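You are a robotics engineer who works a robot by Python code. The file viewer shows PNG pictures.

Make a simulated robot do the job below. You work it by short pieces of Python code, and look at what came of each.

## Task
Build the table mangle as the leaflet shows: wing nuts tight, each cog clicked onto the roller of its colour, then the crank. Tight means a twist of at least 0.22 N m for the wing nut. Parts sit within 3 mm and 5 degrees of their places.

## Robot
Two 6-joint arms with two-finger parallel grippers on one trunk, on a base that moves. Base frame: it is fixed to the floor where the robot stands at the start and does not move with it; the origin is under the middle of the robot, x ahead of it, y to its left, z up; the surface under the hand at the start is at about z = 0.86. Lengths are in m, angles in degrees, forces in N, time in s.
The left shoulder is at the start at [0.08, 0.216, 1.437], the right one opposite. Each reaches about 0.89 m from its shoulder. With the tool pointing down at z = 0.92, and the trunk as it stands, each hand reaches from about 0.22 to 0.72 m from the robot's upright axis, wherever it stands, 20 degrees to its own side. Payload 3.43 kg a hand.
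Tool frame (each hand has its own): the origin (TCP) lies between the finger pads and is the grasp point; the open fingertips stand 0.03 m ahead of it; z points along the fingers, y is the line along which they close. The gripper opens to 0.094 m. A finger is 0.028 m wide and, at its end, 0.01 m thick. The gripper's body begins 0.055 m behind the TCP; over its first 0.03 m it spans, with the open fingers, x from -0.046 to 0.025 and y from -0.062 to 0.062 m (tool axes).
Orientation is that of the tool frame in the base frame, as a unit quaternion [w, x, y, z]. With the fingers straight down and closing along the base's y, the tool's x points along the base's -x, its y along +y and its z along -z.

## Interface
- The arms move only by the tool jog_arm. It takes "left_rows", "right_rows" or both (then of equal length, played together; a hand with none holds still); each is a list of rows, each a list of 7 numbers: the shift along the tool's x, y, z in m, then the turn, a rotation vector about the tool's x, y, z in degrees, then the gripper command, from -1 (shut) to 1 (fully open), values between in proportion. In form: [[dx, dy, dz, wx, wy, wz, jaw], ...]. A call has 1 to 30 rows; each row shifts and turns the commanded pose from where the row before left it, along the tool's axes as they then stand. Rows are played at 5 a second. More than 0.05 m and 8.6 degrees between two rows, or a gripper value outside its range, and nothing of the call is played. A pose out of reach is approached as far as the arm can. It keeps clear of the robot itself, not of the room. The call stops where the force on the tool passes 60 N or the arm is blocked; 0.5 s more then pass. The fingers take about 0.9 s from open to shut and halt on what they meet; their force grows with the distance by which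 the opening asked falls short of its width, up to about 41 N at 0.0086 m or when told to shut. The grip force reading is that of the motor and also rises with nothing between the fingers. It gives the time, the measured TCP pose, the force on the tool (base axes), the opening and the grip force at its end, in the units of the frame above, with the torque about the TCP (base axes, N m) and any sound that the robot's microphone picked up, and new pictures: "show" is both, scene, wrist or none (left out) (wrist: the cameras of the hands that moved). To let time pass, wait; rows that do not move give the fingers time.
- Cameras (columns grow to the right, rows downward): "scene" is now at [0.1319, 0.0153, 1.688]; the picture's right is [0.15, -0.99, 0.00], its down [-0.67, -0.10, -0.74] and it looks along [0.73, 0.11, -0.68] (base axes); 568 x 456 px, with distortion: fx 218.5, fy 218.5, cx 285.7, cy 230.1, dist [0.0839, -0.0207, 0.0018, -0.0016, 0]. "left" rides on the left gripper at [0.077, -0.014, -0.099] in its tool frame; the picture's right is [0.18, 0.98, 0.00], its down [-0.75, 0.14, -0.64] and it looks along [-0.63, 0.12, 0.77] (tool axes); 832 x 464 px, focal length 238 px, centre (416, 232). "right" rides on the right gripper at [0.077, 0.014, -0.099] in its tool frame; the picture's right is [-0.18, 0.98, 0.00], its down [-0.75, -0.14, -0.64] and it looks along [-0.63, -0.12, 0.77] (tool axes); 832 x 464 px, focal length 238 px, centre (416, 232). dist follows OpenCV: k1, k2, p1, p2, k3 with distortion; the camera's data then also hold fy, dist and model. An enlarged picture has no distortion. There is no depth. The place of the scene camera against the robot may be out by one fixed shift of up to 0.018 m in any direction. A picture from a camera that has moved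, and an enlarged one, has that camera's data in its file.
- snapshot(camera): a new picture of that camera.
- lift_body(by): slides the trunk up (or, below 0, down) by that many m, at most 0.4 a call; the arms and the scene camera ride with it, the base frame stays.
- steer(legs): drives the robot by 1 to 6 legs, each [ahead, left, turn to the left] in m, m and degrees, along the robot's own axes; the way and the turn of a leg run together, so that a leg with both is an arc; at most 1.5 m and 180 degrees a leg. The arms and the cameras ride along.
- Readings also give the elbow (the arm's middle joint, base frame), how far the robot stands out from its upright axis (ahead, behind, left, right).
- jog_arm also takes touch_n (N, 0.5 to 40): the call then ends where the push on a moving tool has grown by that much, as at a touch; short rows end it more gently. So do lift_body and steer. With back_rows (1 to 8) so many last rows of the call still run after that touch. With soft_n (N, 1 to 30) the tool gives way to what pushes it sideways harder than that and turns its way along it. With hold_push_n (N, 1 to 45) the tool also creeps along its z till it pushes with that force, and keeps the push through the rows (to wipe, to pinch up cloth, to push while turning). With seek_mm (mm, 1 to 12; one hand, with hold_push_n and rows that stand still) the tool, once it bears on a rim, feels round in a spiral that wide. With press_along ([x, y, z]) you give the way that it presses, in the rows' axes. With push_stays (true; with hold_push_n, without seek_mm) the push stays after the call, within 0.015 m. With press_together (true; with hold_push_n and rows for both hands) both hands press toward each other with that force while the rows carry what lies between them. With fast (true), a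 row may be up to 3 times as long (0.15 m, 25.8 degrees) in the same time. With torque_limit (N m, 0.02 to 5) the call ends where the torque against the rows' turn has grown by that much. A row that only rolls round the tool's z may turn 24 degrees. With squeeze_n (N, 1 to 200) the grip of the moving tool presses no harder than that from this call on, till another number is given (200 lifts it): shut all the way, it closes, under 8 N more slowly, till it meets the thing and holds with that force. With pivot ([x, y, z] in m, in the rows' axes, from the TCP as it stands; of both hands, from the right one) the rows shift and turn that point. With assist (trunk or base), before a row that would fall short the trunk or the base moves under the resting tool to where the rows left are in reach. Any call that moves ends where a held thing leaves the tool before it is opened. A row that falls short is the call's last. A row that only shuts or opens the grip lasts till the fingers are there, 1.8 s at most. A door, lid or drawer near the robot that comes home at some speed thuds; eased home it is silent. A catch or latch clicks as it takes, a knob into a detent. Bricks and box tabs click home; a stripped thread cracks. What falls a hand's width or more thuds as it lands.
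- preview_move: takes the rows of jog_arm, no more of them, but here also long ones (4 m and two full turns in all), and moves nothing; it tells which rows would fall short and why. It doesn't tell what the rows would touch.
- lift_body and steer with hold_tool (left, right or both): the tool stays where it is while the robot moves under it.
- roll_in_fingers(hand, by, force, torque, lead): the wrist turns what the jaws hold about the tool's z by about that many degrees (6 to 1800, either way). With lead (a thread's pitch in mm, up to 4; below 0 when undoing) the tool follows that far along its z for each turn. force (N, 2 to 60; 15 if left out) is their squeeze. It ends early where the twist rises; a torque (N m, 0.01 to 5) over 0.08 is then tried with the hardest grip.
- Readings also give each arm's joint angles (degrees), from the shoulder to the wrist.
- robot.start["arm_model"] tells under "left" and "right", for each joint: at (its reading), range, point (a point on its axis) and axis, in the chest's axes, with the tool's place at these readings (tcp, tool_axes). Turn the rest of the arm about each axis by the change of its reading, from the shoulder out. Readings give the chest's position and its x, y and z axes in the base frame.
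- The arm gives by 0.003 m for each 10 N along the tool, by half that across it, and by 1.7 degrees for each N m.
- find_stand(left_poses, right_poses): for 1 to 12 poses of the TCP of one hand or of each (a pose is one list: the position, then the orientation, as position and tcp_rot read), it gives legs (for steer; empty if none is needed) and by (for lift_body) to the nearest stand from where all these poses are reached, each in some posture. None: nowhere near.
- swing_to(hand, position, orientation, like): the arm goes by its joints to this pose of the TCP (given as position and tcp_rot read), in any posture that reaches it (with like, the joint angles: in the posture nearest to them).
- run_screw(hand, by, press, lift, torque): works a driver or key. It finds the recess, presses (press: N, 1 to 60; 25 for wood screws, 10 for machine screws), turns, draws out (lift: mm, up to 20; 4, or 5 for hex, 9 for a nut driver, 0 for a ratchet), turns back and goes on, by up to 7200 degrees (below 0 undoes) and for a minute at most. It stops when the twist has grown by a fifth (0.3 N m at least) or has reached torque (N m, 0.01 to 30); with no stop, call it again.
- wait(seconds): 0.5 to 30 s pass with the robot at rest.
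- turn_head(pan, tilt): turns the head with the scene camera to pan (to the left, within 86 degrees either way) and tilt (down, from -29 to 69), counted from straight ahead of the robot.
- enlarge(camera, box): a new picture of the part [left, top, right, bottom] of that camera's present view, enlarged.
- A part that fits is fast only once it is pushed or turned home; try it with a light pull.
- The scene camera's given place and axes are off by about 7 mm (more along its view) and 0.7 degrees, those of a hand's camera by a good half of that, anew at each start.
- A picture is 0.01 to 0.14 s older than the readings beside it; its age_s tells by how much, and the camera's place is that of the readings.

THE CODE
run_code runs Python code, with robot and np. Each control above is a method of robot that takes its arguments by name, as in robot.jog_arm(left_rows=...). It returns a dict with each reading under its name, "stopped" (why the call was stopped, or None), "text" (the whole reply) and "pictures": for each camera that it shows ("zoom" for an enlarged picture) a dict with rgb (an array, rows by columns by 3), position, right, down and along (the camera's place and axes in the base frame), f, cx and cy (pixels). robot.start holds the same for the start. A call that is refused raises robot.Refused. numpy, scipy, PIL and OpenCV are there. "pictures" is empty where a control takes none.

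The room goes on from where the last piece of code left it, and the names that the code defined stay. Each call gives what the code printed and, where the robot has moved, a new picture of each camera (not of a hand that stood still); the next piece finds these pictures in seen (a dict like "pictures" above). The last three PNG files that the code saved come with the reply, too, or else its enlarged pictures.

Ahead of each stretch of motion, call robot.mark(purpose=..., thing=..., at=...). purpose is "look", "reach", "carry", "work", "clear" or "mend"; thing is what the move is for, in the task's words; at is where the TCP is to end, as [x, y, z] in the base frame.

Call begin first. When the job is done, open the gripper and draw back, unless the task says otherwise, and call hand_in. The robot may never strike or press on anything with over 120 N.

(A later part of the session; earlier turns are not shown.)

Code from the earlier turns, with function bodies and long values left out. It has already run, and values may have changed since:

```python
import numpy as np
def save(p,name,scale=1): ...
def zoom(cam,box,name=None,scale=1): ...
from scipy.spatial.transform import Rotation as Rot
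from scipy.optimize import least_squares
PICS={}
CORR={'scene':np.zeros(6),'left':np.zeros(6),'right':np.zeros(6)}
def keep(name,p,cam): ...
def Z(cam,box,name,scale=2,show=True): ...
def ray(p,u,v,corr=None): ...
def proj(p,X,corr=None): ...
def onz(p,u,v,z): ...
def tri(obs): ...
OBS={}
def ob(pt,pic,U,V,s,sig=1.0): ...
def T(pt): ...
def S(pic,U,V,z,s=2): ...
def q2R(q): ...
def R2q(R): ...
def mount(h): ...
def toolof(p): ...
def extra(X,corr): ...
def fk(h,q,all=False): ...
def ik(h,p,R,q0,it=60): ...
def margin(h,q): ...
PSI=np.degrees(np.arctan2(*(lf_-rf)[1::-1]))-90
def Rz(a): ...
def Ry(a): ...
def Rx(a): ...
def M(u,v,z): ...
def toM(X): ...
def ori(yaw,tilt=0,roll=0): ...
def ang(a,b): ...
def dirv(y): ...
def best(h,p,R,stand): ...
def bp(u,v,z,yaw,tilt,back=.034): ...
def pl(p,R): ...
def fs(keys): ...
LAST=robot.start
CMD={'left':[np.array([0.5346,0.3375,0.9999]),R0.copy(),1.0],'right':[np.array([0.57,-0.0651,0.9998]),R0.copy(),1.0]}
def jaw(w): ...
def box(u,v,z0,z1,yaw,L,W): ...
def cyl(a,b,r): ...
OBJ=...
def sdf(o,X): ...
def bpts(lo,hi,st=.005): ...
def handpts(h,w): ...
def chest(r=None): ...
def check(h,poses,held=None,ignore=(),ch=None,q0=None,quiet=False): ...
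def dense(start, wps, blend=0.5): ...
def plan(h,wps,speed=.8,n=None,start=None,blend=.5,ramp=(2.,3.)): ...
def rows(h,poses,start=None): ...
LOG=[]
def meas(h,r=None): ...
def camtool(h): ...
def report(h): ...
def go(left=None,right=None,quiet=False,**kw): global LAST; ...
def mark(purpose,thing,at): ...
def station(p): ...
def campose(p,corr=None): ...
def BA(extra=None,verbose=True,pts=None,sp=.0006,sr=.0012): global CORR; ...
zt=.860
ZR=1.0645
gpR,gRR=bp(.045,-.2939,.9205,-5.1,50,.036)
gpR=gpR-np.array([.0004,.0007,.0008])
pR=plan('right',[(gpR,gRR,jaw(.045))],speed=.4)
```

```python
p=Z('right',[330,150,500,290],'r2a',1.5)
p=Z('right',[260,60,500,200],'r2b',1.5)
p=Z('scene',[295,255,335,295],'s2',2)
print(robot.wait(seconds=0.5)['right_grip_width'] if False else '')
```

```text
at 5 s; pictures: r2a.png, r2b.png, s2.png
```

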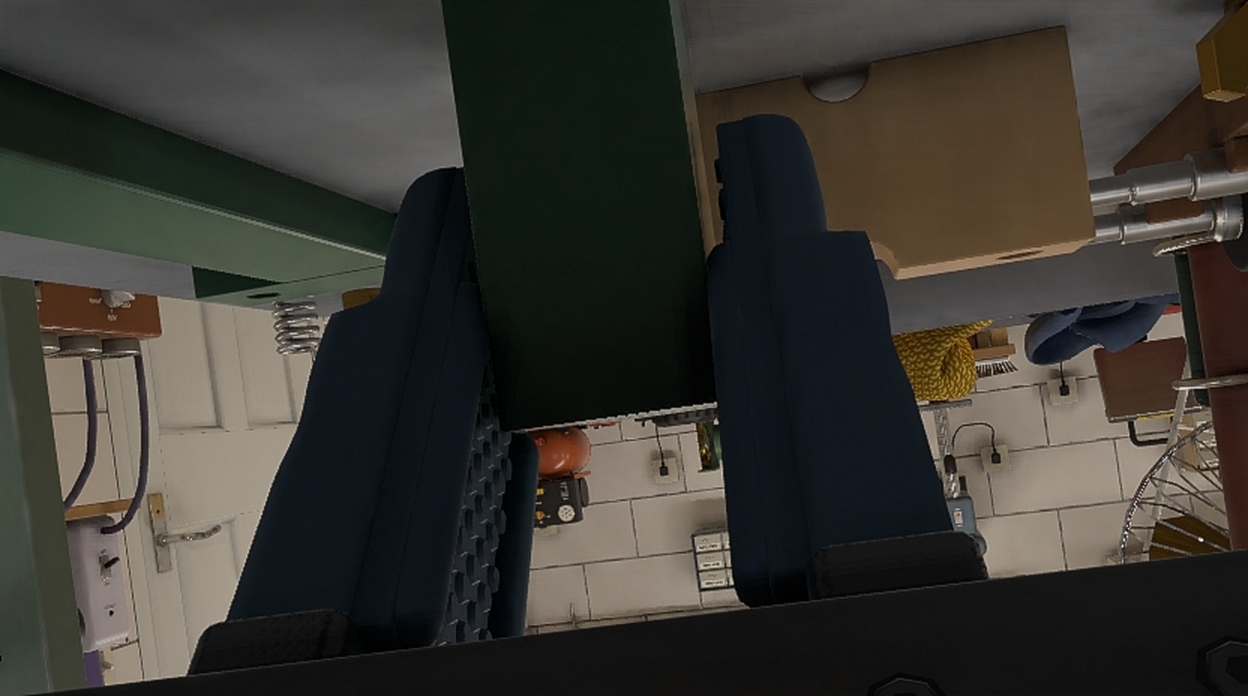

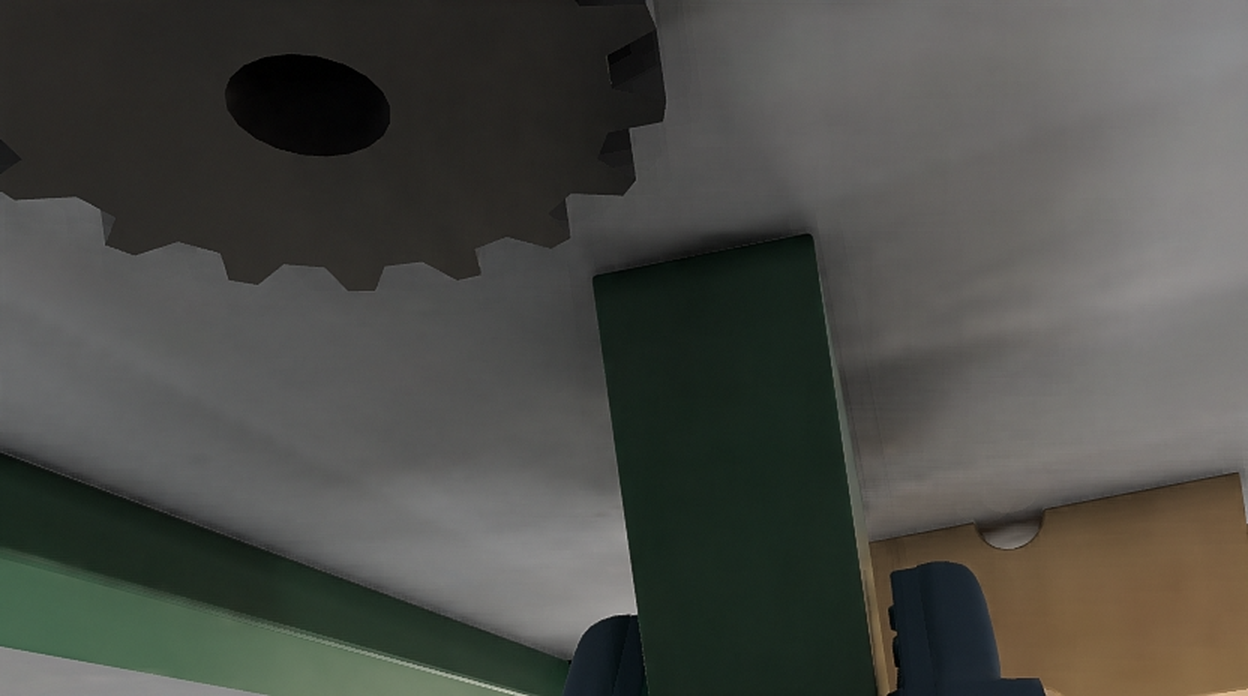

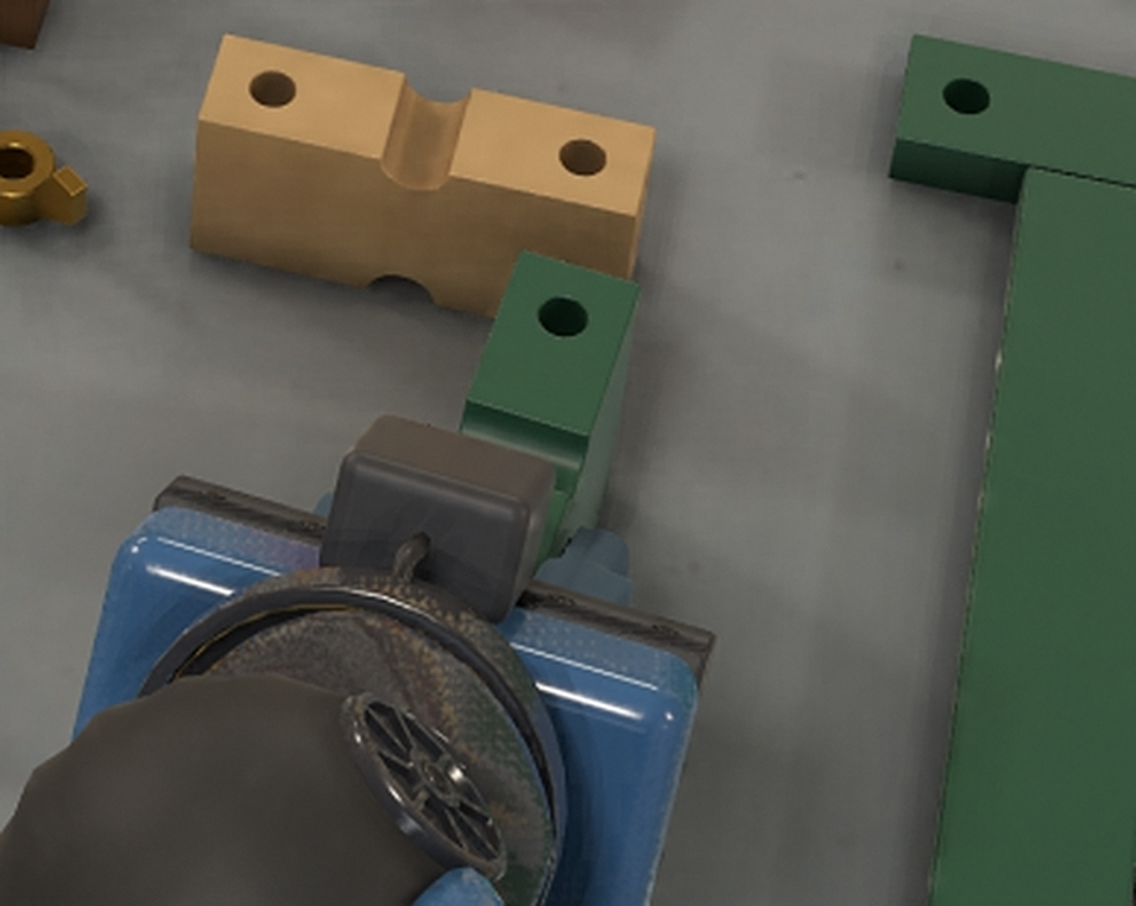

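```python
def intool(pic,U,V,s,axis,val):
    p=PICS[pic]; c={k:CORR[k] for k in('scene','left','right')}; t,d=ray(p,U/s,V/s,c); tt,Rt=toolof(p); t=Rt.T@(t-tt); d=Rt.T@d; return t+d*(val-t[axis])/d[axis]
print('ridge',intool('r0f1',685,308,1.5,0,.012),intool('r0f1',755,440,1.5,0,-.012),intool('r0f2',405,228,1.5,0,.012),intool('r0f2',397,385,1.5,0,-.012))
print('ridge sides',intool('r0f1',697,325,1.5,0,.011),intool('r0f1',767,457,1.5,0,-.013),intool('r0f2',395,250,1.5,0,.011))
print('step',intool('r0f2',510,210,1.5,0,.013),intool('r0f2',562,212,1.5,0,.013),intool('r0f2',450,120,1.5,0,.012),intool('r0f2',768,485,1.5,0,.013))
print('held',intool('r2a',718,125,1.5,0,.0134),intool('r2a',708,255,1.5,0,.012),intool('r2a',527,440,1.5,0,-.012))
print(toM(S('s2',563,316,.925)),toM(S('s2',272,89,.9025)),toM(S('s2',583,157,.9025)))
```

```text
ridge [ 0.012  -0.0457  0.0047] [-0.012  -0.0471  0.0073] [0.012  0.0458 0.0053] [-0.012   0.0463  0.0076]
ridge sides [ 0.011  -0.0439  0.0023] [-0.013  -0.0452  0.0047] [0.011  0.0442 0.0028]
step [0.013  0.0564 0.004 ] [0.013  0.0611 0.002 ] [0.012  0.0572 0.0283] [ 0.013   0.0611 -0.0399]
held [0.0134 0.0147 0.0294] [0.012  0.012  0.0036] [-0.012  -0.0135  0.0063]
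[ 0.0769 -0.2969  0.925 ] [ 0.1364 -0.2296  0.9025] [ 0.1352 -0.2935  0.9025]
at 5 s; pictures: none, as the robot has not moved
```

```python
gp2,_=bp(.045,-.2939,.9225,-5.1,50,.0452)
gp2=gp2-np.array([.0004,.0009,.0008])
mark('mend','green block (right)',gp2)
r=go(right=[(gpR,gRR,jaw(.036))]+plan('right',[(gp2,gRR,jaw(.036))],n=2,start=(gpR,gRR,jaw(.036)))+[(gp2,gRR,-1)])
p=Z('right',[330,110,500,260],'r3a',1.5)
```

```text
["right joints allow a turn about the tool's z of: [110.0, -230.0]"]
right M [-0.0002 -0.2884  0.9222] read-cmd [-0.3  1.8  0.8] cam-cmd [0.3 2.4 0.5] rot [ 0.    0.22 -0.17] F [-0.3, -0.8, 0.7] T [0.01, 0.0, 0.01] w 0.0242 41.1 q [-30.1, 20.9, 0.0, 65.5, -39.7, -52.1, 56.5]
t 7.1 chest [-0.0002, 0.0014, 1.4367]
at 7 s; pictures: scene, right, r3a.png
```

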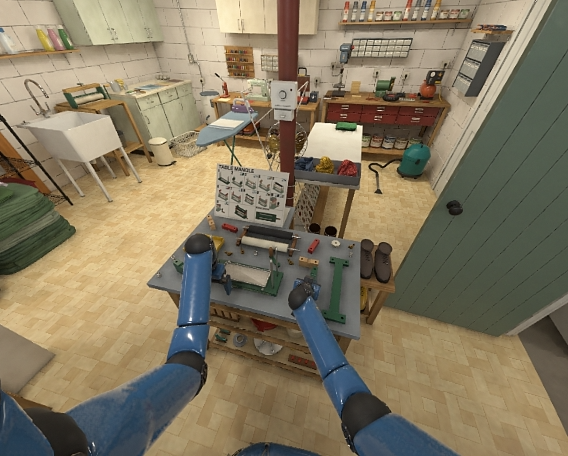

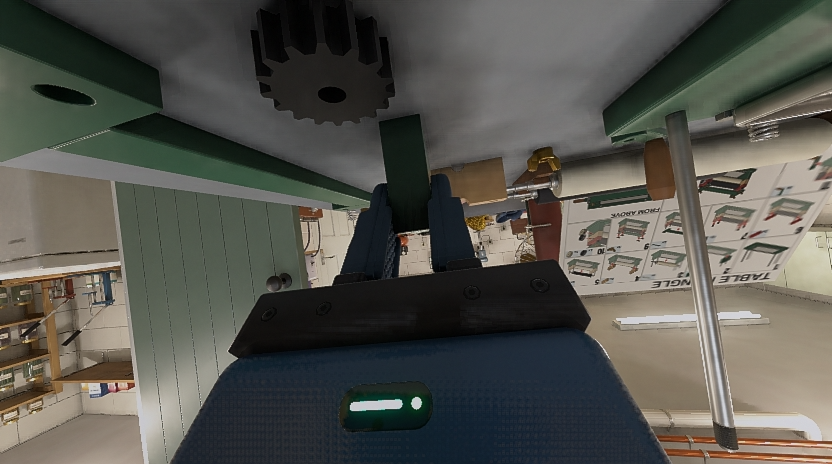

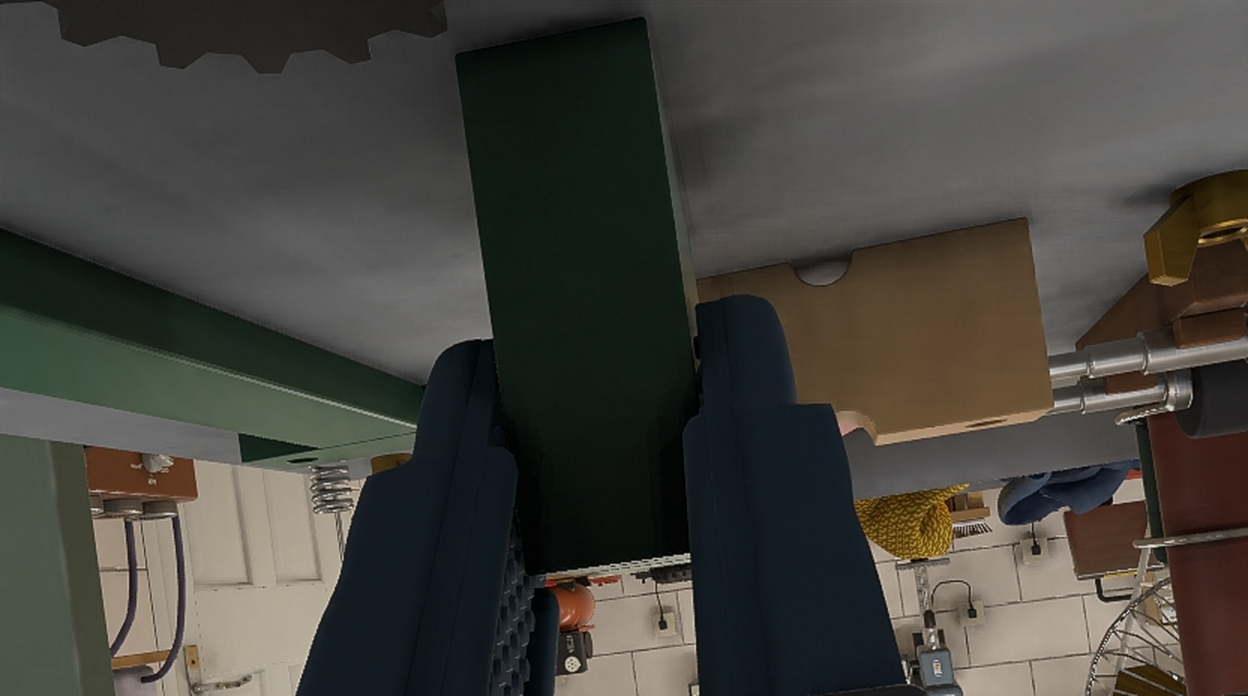

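```python
p=Z('scene',[295,255,335,295],'s3',2,show=False)
HELD={}
def sethold(h,u,v,z,yaw):
    p,R=CMD[h][:2]; HELD[h]=(R.T@(M(u,v,z)-p),R.T@Rz(PSI+yaw))
def toolfor(h,u,v,z,yaw=0,j=-1,Rw=None):
    t,Ro=HELD[h]; R=(Rz(PSI+yaw) if Rw is None else Rw)@Ro.T; return (M(u,v,z)-R@t,R,j)
def heldpts(h,lo,hi): t,Ro=HELD[h]; return bpts(lo,hi)@Ro.T+t
sethold('right',.045,-.2939,zt,-5.1)   # frame: middle of the block's underside
tg=toolfor('right',-.0006,-.1405,ZR+.008)
pR=plan('right',[toolfor('right',.04,-.285,ZR+.03,-5.1),toolfor('right',0,-.1405,ZR+.03),tg])
check('right',pR,held=heldpts('right',[-.045,-.012,0],[.045,.012,.064]),ignore=['gR'])
mark('carry','green block (right)',tg[0])
r=go(right=pR)
```

```text
right rows 12 min margin (30, 7, [-37.0, 30.0, 0.0, 93.0, -34.0, -85.0, 37.0]) end q [-45.0, 34.0, 0.0, 82.0, -37.0, -81.0, 44.0] | near: {'held-rodRN': (8, 11), 'held-rodRF': (8, 11), 'held-table': (10, 0)}
["right joints allow a turn about the tool's z of: [120.0, -210.0]"]
right M [-0.047  -0.1416  1.1344] read-cmd [-0.4 -0.4 -0.6] cam-cmd [-1.  -0.   0.2] rot [-0.11  0.16  0.25] F [0.3, -0.6, -4.1] T [0.02, 0.17, 0.01] w 0.0242 41.1 q [-44.6, 34.3, 0.0, 82.0, -36.5, -81.4, 44.1]
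t 10.6 chest [0.0005, 0.0014, 1.4367]
at 11 s; pictures: scene, right, 058_zoom.png
```

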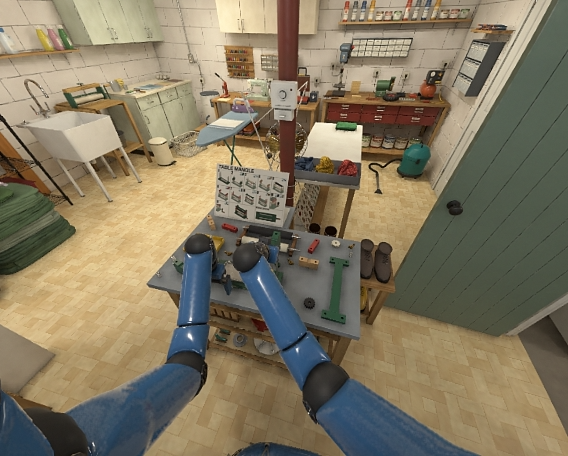

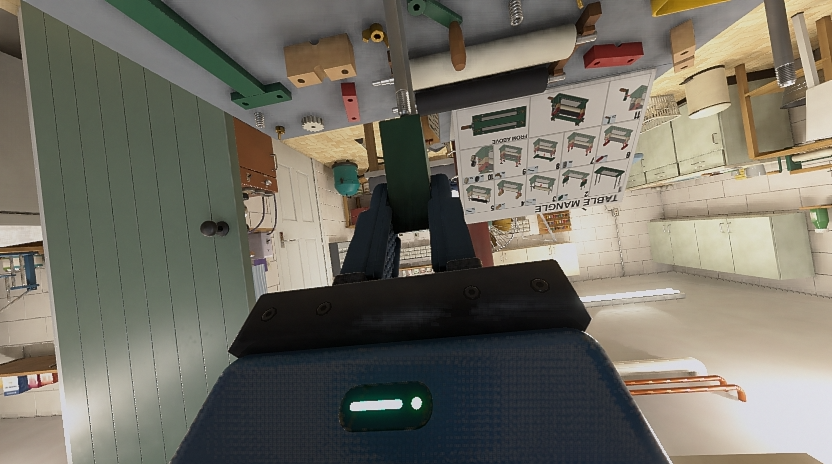

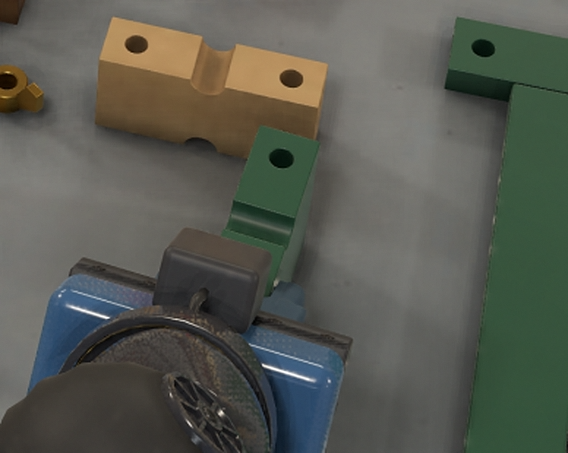

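```python
p=Z('right',[330,40,490,160],'r4a',1.5)
p=Z('scene',[255,232,295,272],'s4',2)
p=Z('left',[0,340,220,464],'l4',1.5)
```

```text
at 11 s; pictures: r4a.png, s4.png, l4.png
```

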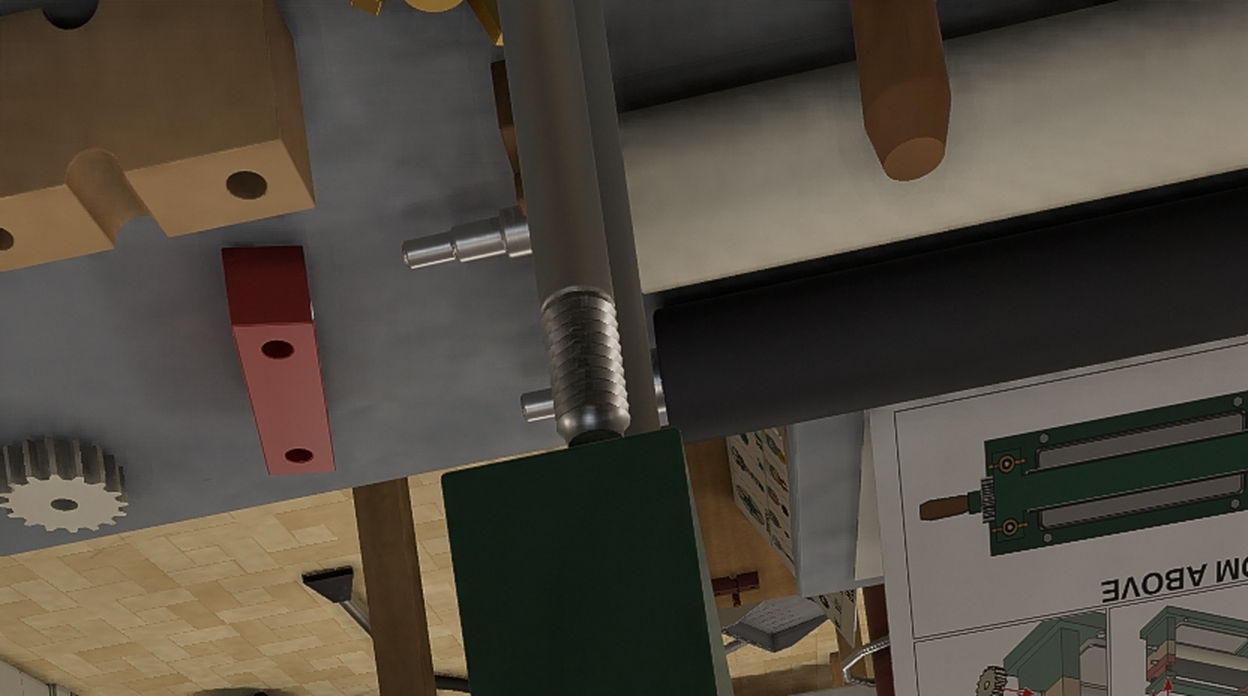

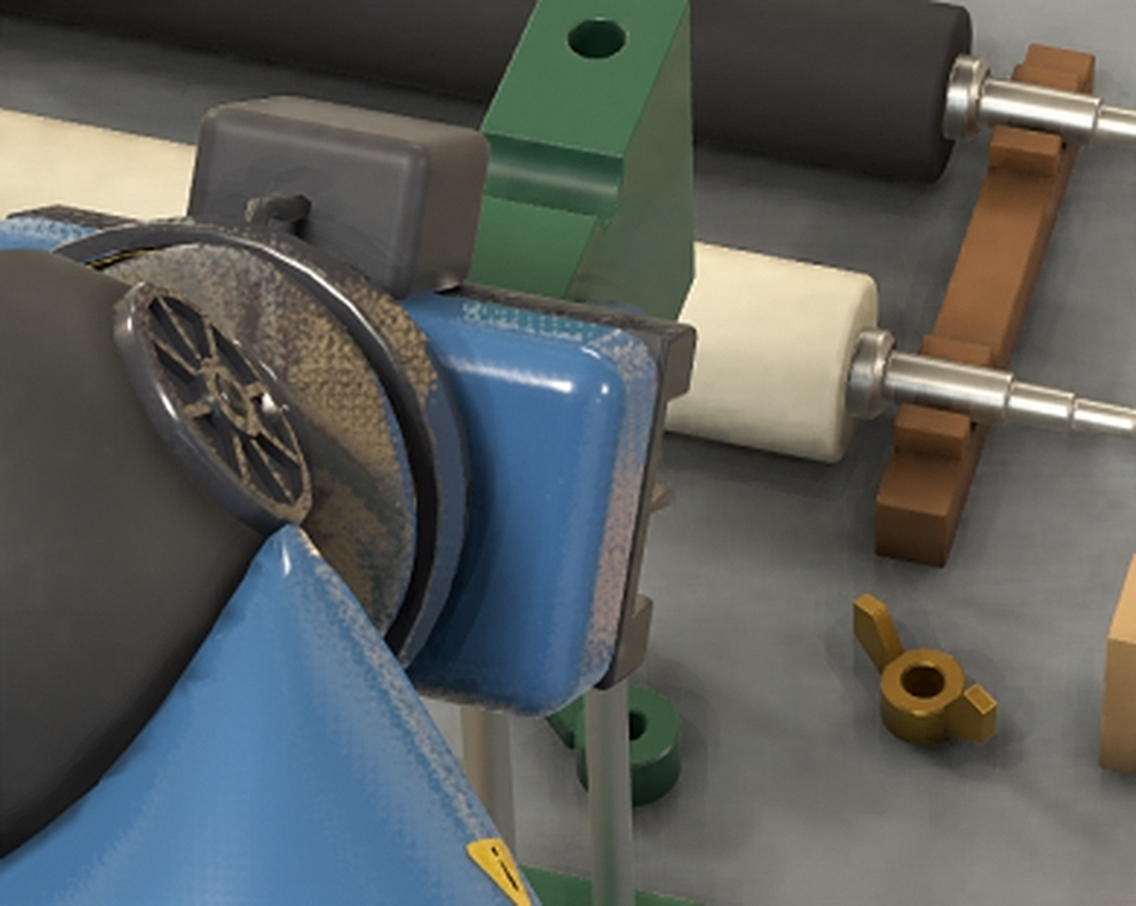

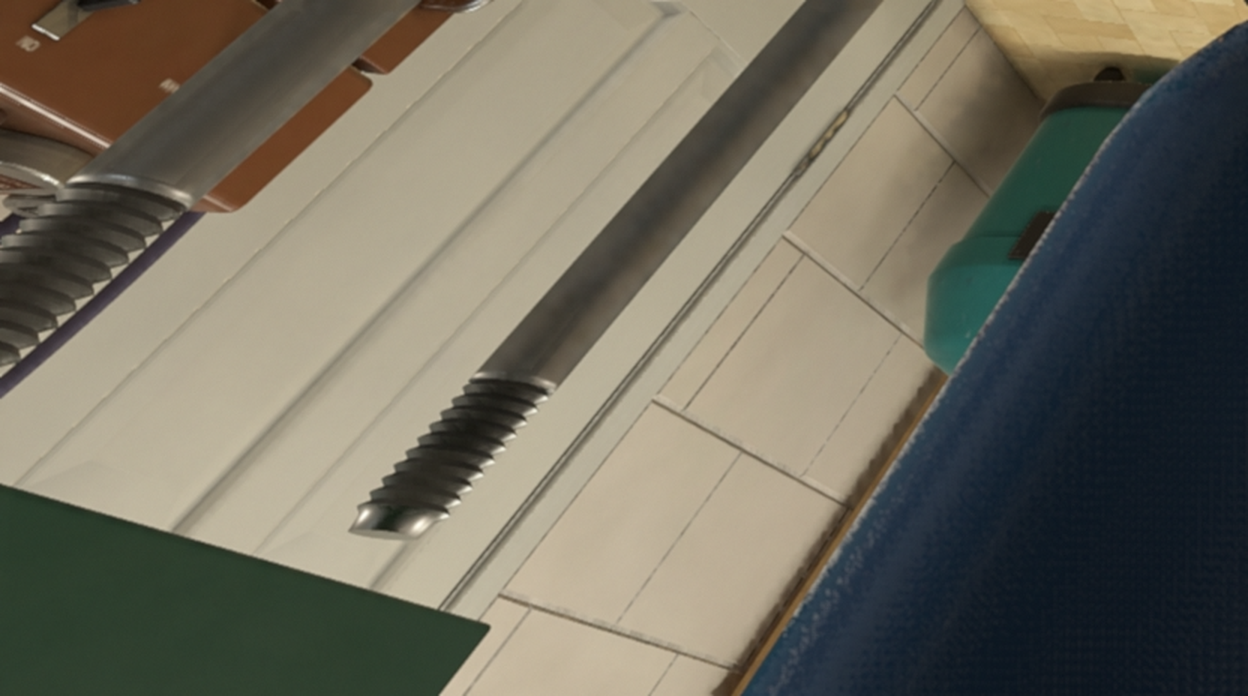

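```python
# points of parts that have been moved keep only their old observations
for a in [('wR1','r4a',246,184,1.5),('rRf','r4a',299,455,1.5),('rRn','r4a',277,349,1.5),('rRn','s0r',375,162,2),('cogW','r4a',65,504,1.5),('crT','r4a',915,158,1.5),('rodRNt','r4a',596,440,1.5,2),('wn3','s4',922,679,2),
          ('cogB','r2b',307.5,105,1.5),('wRc','r2b',1240,473,1.5),('rodRFt','l4',392,531,1.5,3)]: ob(*a)
P=BA(extra)
for n in('rodRNt','rodRFt'): print(n,toM(P[n]),T(n)[1])
def fitpose(obs,x0,sig=(.003,.003,.003,.5,.5,1.)):
    # obs: (local point, pic, U, V, scale); x=(u,v,z,rx,ry,yaw)
    x0=np.array(x0,float)
    def W(x,l): return M(*(x[:3]+Rot.from_euler('xyz',x[3:],degrees=True).apply(l)))
    def f(x): return np.concatenate([(x-x0)/sig]+[(proj(PICS[pic],W(x,l))-[U/s,V/s])*np.linalg.norm(W(x,l)-PICS[pic]['position'])/PICS[pic]['f']/.0002 for l,pic,U,V,s in obs])
    s=least_squares(f,x0,x_scale=sig); print('pose',s.x,'sd',np.sqrt(np.diag(np.linalg.inv(s.jac.T@s.jac))),'res mm',np.round(s.fun[6:]*.2,2)); return s.x
x=fitpose([([-.045,-.0118,0],'r4a',442,475,1.5),([-.045,.0118,0],'r4a',681,428,1.5),([.032,0,.0645],'s4',597,38,2),([.045,.0118,0],'l4',490,627,1.5)],[-.0006,-.1405,ZR+.008,0,0,0])
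```

```text
scene [ 1.   8.4 -5. ] [ 0.32 -0.21 -0.37] sd [2.1 2.8 2. ] [0.18 0.12 0.09]
left [-1.2 -0.3  2.7] [-0.3  -0.06  0.01] sd [0.3 0.5 0.4] [0.17 0.11 0.09]
right [ 2.  -0.4 -3.3] [ 0.02 -0.02 -0.1 ] sd [0.3 0.5 0.4] [0.16 0.09 0.08]
('left', np.float64(0.4574), np.float64(0.3237), np.float64(1.0993)) [0.1 0.1 0.7] [ 0.03 -0.02 -0.02] sd [0.5 0.5 0.5] [0.07 0.07 0.06]
('left', np.float64(0.4576), np.float64(0.3238), np.float64(1.0993)) [-0.1 -0.1  0.2] [-0.01 -0.01 -0.01] sd [0.6 0.5 0.5] [0.07 0.07 0.06]
('right', np.float64(0.4924), np.float64(-0.0512), np.float64(1.0988)) [0.8 0.5 1. ] [-0.02 -0.01 -0.02] sd [0.5 0.5 0.6] [0.06 0.06 0.06]
('right', np.float64(0.4933), np.float64(0.1719), np.float64(1.1392)) [-0.5 -0.5 -0.8] [-0.    0.07 -0.02] sd [0.6 0.5 0.6] [0.06 0.07 0.06]
('right', np.float64(0.5004), np.float64(0.0379), np.float64(0.9582)) [-0.3  0.2 -1.2] [-0.02 -0.03  0.05] sd [0.4 0.4 0.5] [0.06 0.06 0.06]
('right', np.float64(0.5359), np.float64(0.0308), np.float64(0.9255)) [ 0.1 -0.2 -0. ] [-0.01  0.01 -0.01] sd [0.5 0.4 0.5] [0.07 0.06 0.06]
('scene', np.float64(0.1318), np.float64(0.0152), np.float64(1.688)) [0. 0. 0.] [ 0. -0.  0.] sd [0.2 0.2 0.2] [0.01 0.01 0.01]
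('scene', np.float64(0.1319), np.float64(0.0153), np.float64(1.688)) [-0. -0.  0.] [-0. -0. -0.] sd [0.2 0.2 0.2] [0.01 0.01 0.01]
('scene', np.float64(0.1325), np.float64(0.0153), np.float64(1.6879)) [-0. -0. -0.] [-0.  0. -0.] sd [0.2 0.2 0.2] [0.01 0.01 0.01]
cost 31.417221974663935 98
rodRNt [-0.0323 -0.14    1.0649] [0.3, 0.2, 0.2]
rodRFt [ 0.032  -0.1397  1.0646] [0.1, 0.2, 0.2, 0.1]
pose [ 0.0001 -0.1426  1.0714 -0.2433  0.5673 -0.3645] sd [0.0004 0.0002 0.0001 0.2578 0.1735 0.1656] res mm [ 0.02 -0.01 -0.03 -0.02  0.02  0.03  0.01  0.04]
at 11 s; pictures: none, as the robot has not moved
```

```python
def rehold(h,x):
    p,R=CMD[h][:2]; HELD[h]=(R.T@(M(*x[:3])-p),R.T@Rz(PSI)@Rot.from_euler('xyz',x[3:],degrees=True).as_matrix())
rehold('right',x)
ZR=1.0647
tg=toolfor('right',-.0001,-.1399,ZR+.002)
r=go(right=plan('right',[tg],n=3))
p=Z('right',[330,40,490,160],'r5a',1.5)
p=Z('scene',[255,230,295,270],'s5',2)
p=Z('left',[0,340,220,464],'l5',1.5)
```

```text
["right joints allow a turn about the tool's z of: [120.0, -210.0]"]
right M [-0.0496 -0.1394  1.1293] read-cmd [-0.3 -1.6 -0.1] cam-cmd [-2.7  0.3  0.2] rot [-0.06 -0.05 -0.03] F [0.0, 0.2, -3.5] T [0.01, 0.18, 0.02] w 0.0242 41.3 q [-45.0, 33.7, 0.0, 81.7, -37.3, -80.1, 45.3]
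t 11.4 chest [0.0005, 0.0016, 1.4367]
at 11 s; pictures: scene, right, r5a.png, s5.png, l5.png
```

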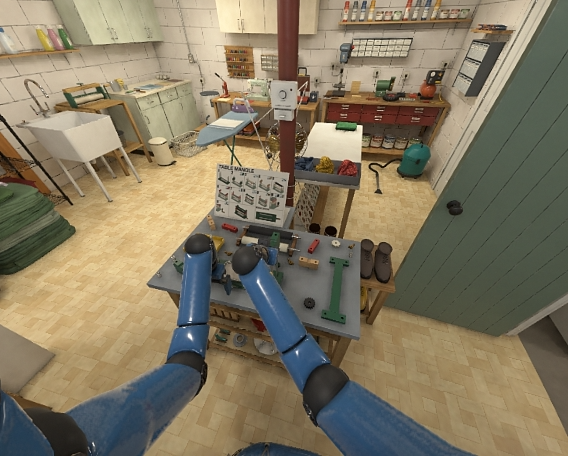

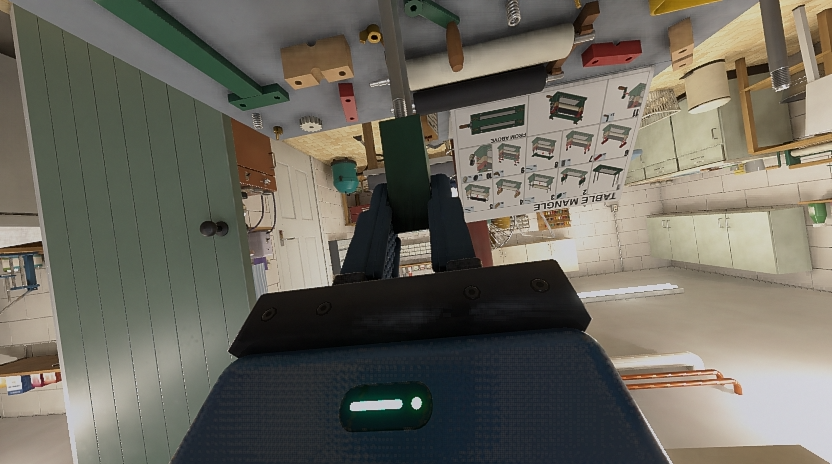

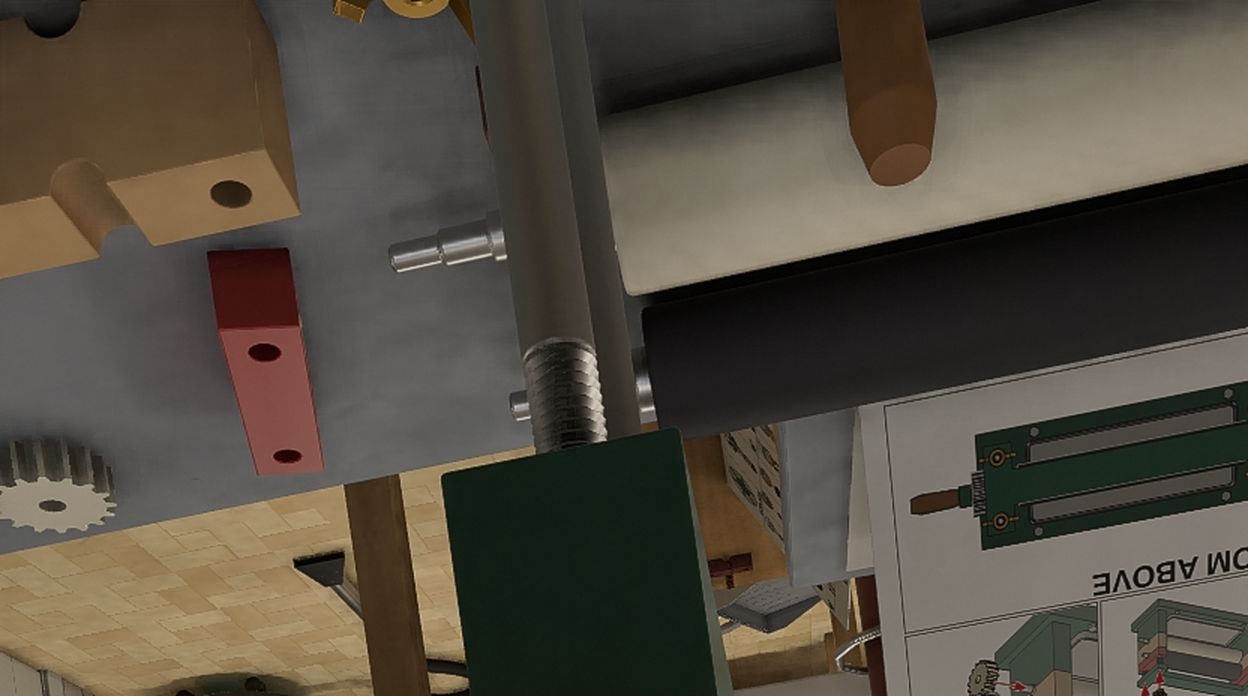

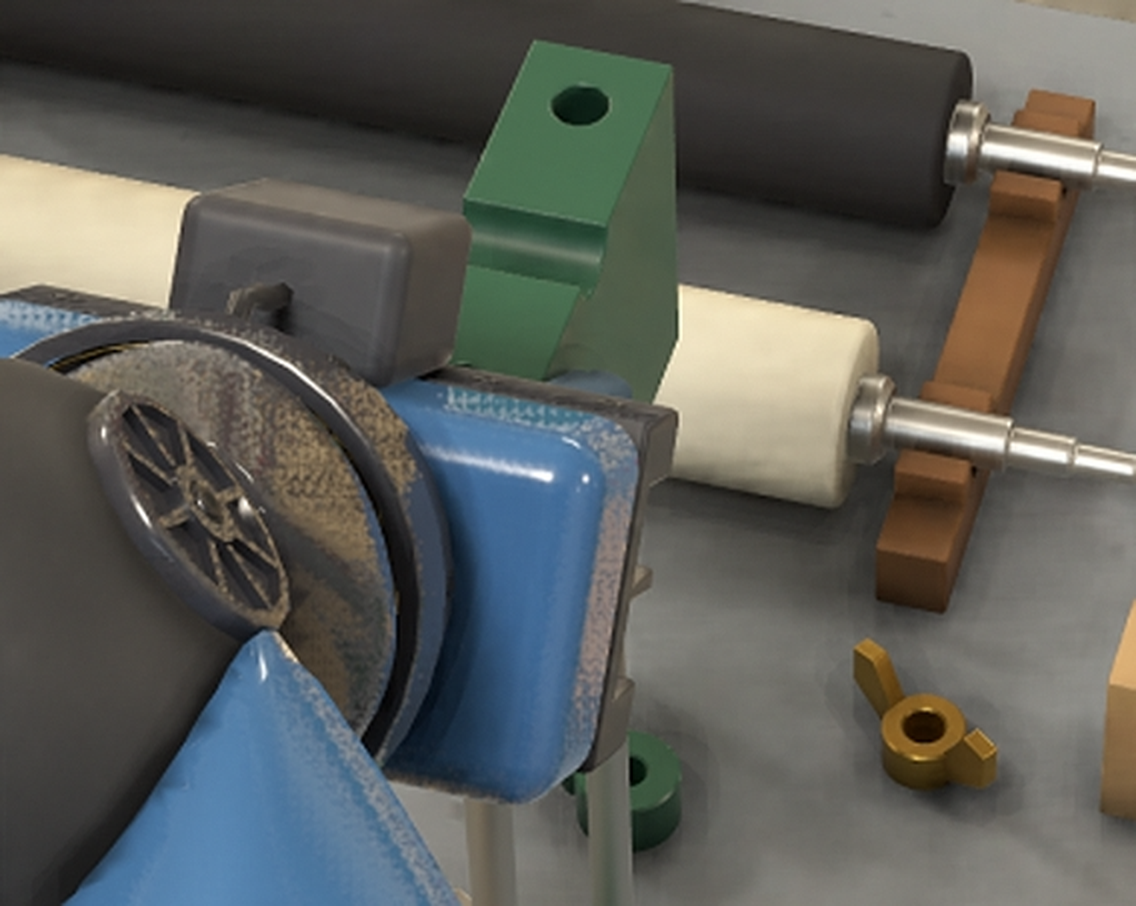

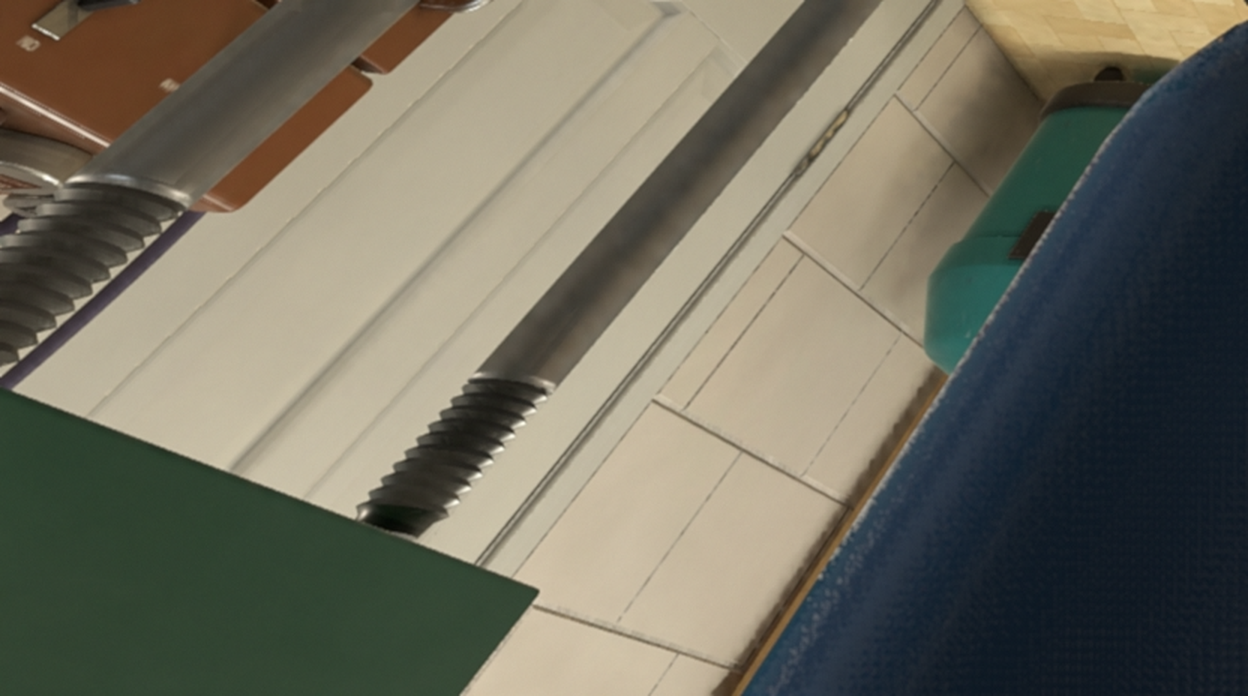

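```python
ROD={'RN':np.array([-.0323,-.1400]),'RF':np.array([.0320,-.1398]),'LN':np.array([-.0321,.140]),'LF':np.array([.0321,.140])}
def sc(pic): return 2 if PICS[pic]['cam']=='scene' else 1.5
def fit(obs,x0=None,sig=(.003,.003,.003,.5,.5,1.),sp=.0012,sr=.0018,verbose=True):
    """obs: (kind,what,pic,U,V[,sigma mm]); kind: 'P' static point name or M coords, 'L' static line (a,b in M, offset), 'p' model point, 'l' model line"""
    sts=sorted({station(PICS[o[2]]) for o in obs}); x0=np.zeros(6) if x0 is None else np.array(x0,float)
    sg=np.r_[sig,np.concatenate([[sp]*3+[sr]*3 if s[0]!='scene' else [SCN[0]]*3+[SCN[1]]*3 for s in sts])]; y0=np.r_[x0,np.zeros(6*len(sts))]
    def f(y):
        corr={c:CORR[c] for c in('scene','left','right')}; corr.update({s:y[6+6*i:12+6*i] for i,s in enumerate(sts)})
        Ro=Rot.from_euler('xyz',y[3:6],degrees=True).as_matrix(); r=[(y-y0)/sg]
        for o in obs:
            k,w,pic,U,V=o[:5]; s_=(o[5] if len(o)>5 else .2)*1e-3; p=PICS[pic]; t,d=ray(p,U/sc(pic),V/sc(pic),corr); t=toM(t); d=Rz(PSI).T@d
            tf=(lambda l:y[:3]+Ro@np.array(l,float)) if k in 'pl' else (lambda l:np.array(l,float))
            if k in 'Pp':
                X=toM(P[w]) if isinstance(w,str) else tf(w); e1=np.cross(d,[0,0,1.]); e1/=np.linalg.norm(e1); e2=np.cross(d,e1); r.append(np.array([(X-t)@e1,(X-t)@e2])/s_)
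            else:
                a,b=tf(w[0]),tf(w[1]); n=np.cross(b-a,d); n/=np.linalg.norm(n); dist=(a-t)@n; rad=w[2] if len(w)>2 else 0
                r.append([(abs(dist)-rad if rad else dist)/s_])
        return np.concatenate(r)
    s=least_squares(f,y0,x_scale=sg); sd=np.sqrt(np.diag(np.linalg.inv(s.jac.T@s.jac)))
    for i,k in enumerate(sts): CORR[k]=s.x[6+6*i:12+6*i]
    if verbose:
        print('pose',s.x[:6],'sd',np.round(sd[:3]*1e3,2),np.round(sd[3:6],2)); print(' res',np.round(s.fun[len(y0):],1))
        for i,k in enumerate(sts): print(' ',k[0],np.round(CORR[k][:3]*1e3,1),np.round(np.degrees(CORR[k][3:]),2))
    return s.x[:6]
SCN=[.0002,.0002]
def rodl(n,r=0): return ([*ROD[n],.88],[*ROD[n],1.06],r)
x=fit([('p',[-.045,-.0118,0],'r5a',442,475),('p',[-.045,.0118,0],'r5a',681,428),('p',[.032,0,.0645],'s5',581,105),('p',[.045,.0118,0],'l5',539,590),('p',[.045,-.0118,0],'s5',679,336),
 ('L',rodl('RN'),'r5a',509.5,2),('L',rodl('RN'),'r5a',559,345),('L',rodl('RF',.004),'r5a',641,430),('L',rodl('RF',.004),'r5a',580,2),
 ('P','wR1','r5a',231,193,.4),('P','rRf','r5a',287,456,.4),('P','crT','r5a',900,164,.4),('P','cogW','r5a',53,506,.4),('P','wn3','s5',923,726),
 ('L',rodl('RF'),'l5',513,380),('L',rodl('RN'),'l5',130,190),('P','rodRFt','l4',392,531,.4)],[0,-.14,ZR+.002,0,0,0])
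```

```text
pose [-0.0007 -0.1398  1.0676  0.1659 -0.4094  0.0193] sd [0.41 0.14 0.43] [0.22 0.25 0.19]
 res [-0.5 -0.1  0.5  0.1 -0.1 -0.5 -0.  -0.1  0.   0.5 -0.8 -0.6 -1.3 -0.5  0.1 -0.2  0.1  0.1  0.2 -0.3  0.4  0.2 -0.  -0.4  0.5 -0.5  0.  -0. ]
  left [-0.2  0.4  0.4] [-0.01 -0.01  0.03]
  left [-0.1 -0.1  0.2] [-0.   -0.01 -0.01]
  right [-0.4 -0.5 -0. ] [ 0.01  0.02 -0.03]
  scene [0.1 0.  0.1] [ 0. -0.  0.]
at 11 s; pictures: none, as the robot has not moved
```

```python
rehold('right',[-.0005,-.1398,1.0674,0.08,-.2,0])
tg=toolfor('right',-.00015,-.1399,ZR-.02)
mark('carry','green block (right)',toolfor('right',0,-.14,.88)[0])
a=toolfor('right',-.00015,-.1399,ZR+.001)
r=go(right=[a]+plan('right',[tg],n=4,start=a,ramp=(0,0)),touch_n=5)
```

```text
["right joints allow a turn about the tool's z of: [120.0, -210.0]", "stopped in row 5 (right hand): the force on the tool changed by as much as was asked; the commanded pose now lies on the row's line, as far along as the tool got"]
STOPPED stopped in row 5 (right hand): the force on the tool changed by as much as was asked; the commanded pose now lies on the row's line, as far along as the tool got
right M [-0.0472 -0.1396  1.1116] read-cmd [ 1.2 -0.1 -0.1] cam-cmd [0. 0. 0.] rot [0. 0. 0.] F [-3.1, -0.4, -4.2] T [0.04, 0.43, -0.02] w 0.0242 41.1 q [-44.8, 33.2, 0.0, 79.8, -37.3, -78.4, 46.7]
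t 13.1 chest [0.0012, -0.0001, 1.4366]
at 13 s; pictures: scene, right
```

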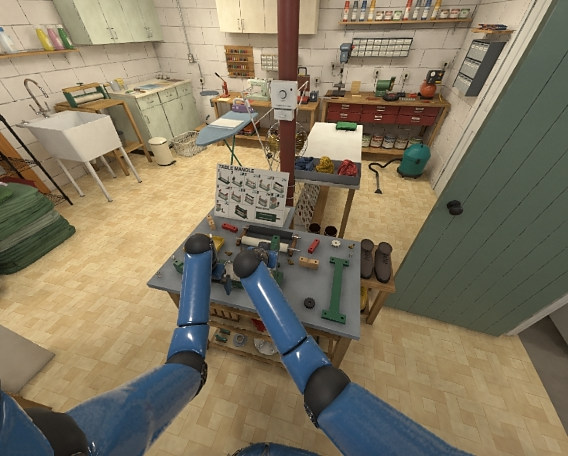

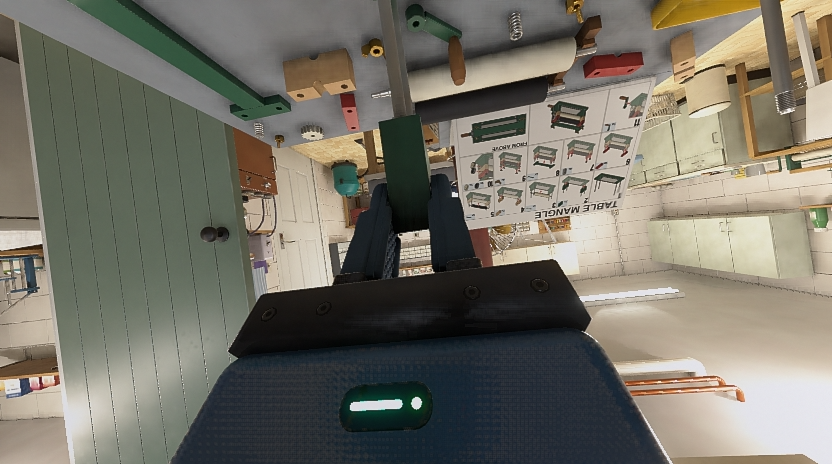

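```python
import re
def go(left=None,right=None,quiet=False,**kw):
    global LAST
    P_={h:list(v) for h,v in(('left',left),('right',right)) if v}; n=max(len(v) for v in P_.values())
    for h in P_: P_[h]+=[P_[h][-1]]*(n-len(P_[h]))
    for a in range(0,n,30):
        st0={h:tuple(CMD[h]) for h in P_}
        r=robot.jog_arm(**{h+'_rows':rows(h,v[a:a+30]) for h,v in P_.items()},**kw); LAST=r; LOG.append(r['text'])
        for h,v in P_.items(): CMD[h]=list(v[a:a+30][-1][:3])
        ex=[l for l in r['text'].split('\n') if not l.startswith(('left_','right_','time','trunk','robot x','stands','chest','head','left joints allow','right joints allow'))]
        if ex: print(ex)
        if r['stopped']:
            for h,v in P_.items():
                pc,Rc=camtool(h); pm,Rm=meas(h); pm=(pm+pc)/2
                if "row's line" in r['stopped']:
                    seq=[st0[h]]+v[a:a+30]; m=re.search(r'row (\d+)',r['stopped']); k=int(m.group(1)); bst=None
                    for i in range(max(1,k-3),min(k+1,len(seq)-1)+1):
                        A,B=seq[i-1],seq[i]; w=Rot.from_matrix(A[1].T@B[1]).as_rotvec()
                        for t in np.linspace(0,1,41):
                            p=A[0]+(B[0]-A[0])*t; R=A[1]@Rot.from_rotvec(w*t).as_matrix(); e=np.linalg.norm(p-pm)**2+(.1*Rot.from_matrix(R.T@Rc).magnitude())**2
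                            if bst is None or e<bst[0]: bst=(e,p,R)
                    CMD[h]=[bst[1],bst[2],seq[k][2]]
                else: CMD[h][0],CMD[h][1]=pm,Rc
            break
    if not quiet:
        for h in P_: report(h)
        print('t',r['time'],'chest',r['chest position'])
    return r
def objpose(h):
    t,Ro=HELD[h]; p,R=CMD[h][:2]; return np.r_[toM(p+R@t),Rot.from_matrix(Rz(PSI).T@R@Ro).as_euler('xyz',degrees=True)]
CMD['right']=[tg[0].copy(),tg[1],-1]; CMD['right'][0][2]=1.1116
print(objpose('right'))
a=toolfor('right',-.0009,-.1400,1.042)
r=go(right=[a]+plan('right',[toolfor('right',-.0009,-.1400,.985)],n=6,start=a,ramp=(0,0)),touch_n=6); print(objpose('right'))
```

```text
[-0.0002 -0.1399  1.0498  0.      0.     -0.    ]
right M [-0.046  -0.1384  1.0491] read-cmd [ 0.8 -0.9  2.5] cam-cmd [1.1 0.9 2.3] rot [-0.06  0.01 -0.09] F [-0.7, 0.8, -2.9] T [0.04, 0.17, -0.01] w 0.0242 40.8 q [-44.9, 31.0, 0.0, 71.7, -39.1, -70.3, 53.2]
t 16.1 chest [0.0009, -0.0004, 1.4367]
[-0.0009 -0.14    0.985   0.      0.     -0.    ]
at 16 s; pictures: scene, right
```

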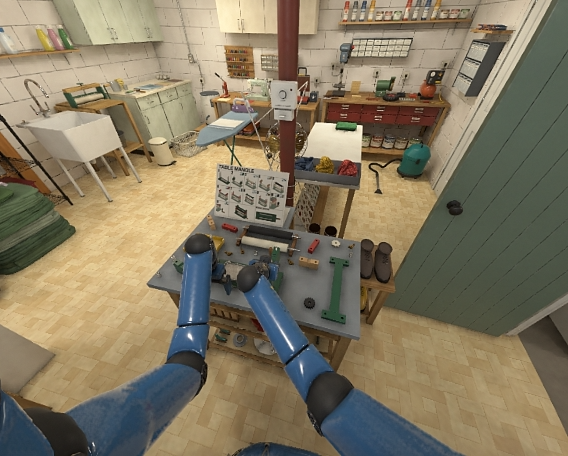

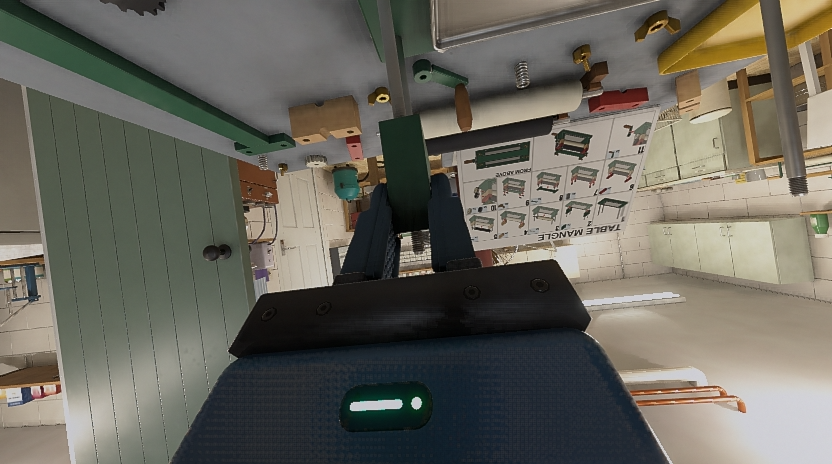

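```python
pR=plan('right',[toolfor('right',-.0009,-.1400,.874)],n=12,ramp=(0,4))
check('right',pR,ignore=['gR'])
r=go(right=pR,touch_n=7); print(objpose('right'))
```

```text
right rows 12 min margin (46, 11, [-45.0, 33.0, 0.0, 48.0, -47.0, -54.0, 70.0]) end q [-45.0, 33.0, 0.0, 48.0, -47.0, -54.0, 70.0] | near: {'fing-rodRN': (-3, 0), 'fing-tray': (18, 11)}
["stopped in row 12 (right hand): the force on the tool changed by as much as was asked; the commanded pose now lies on the row's line, as far along as the tool got"]
right M [-0.0471 -0.1392  0.9416] read-cmd [0.6 0.5 0.5] cam-cmd [-0.   0.3 -0.4] rot [ 0.06  0.03 -0.18] F [0.3, 0.0, -2.3] T [-0.07, 0.12, -0.04] w 0.0242 41.0 q [-44.9, 32.7, 0.0, 49.6, -46.4, -55.3, 68.9]
t 21.2 chest [0.0017, -0.0002, 1.4379]
[-0.0009 -0.14    0.8802  0.      0.     -0.    ]
at 21 s; pictures: scene, right
```

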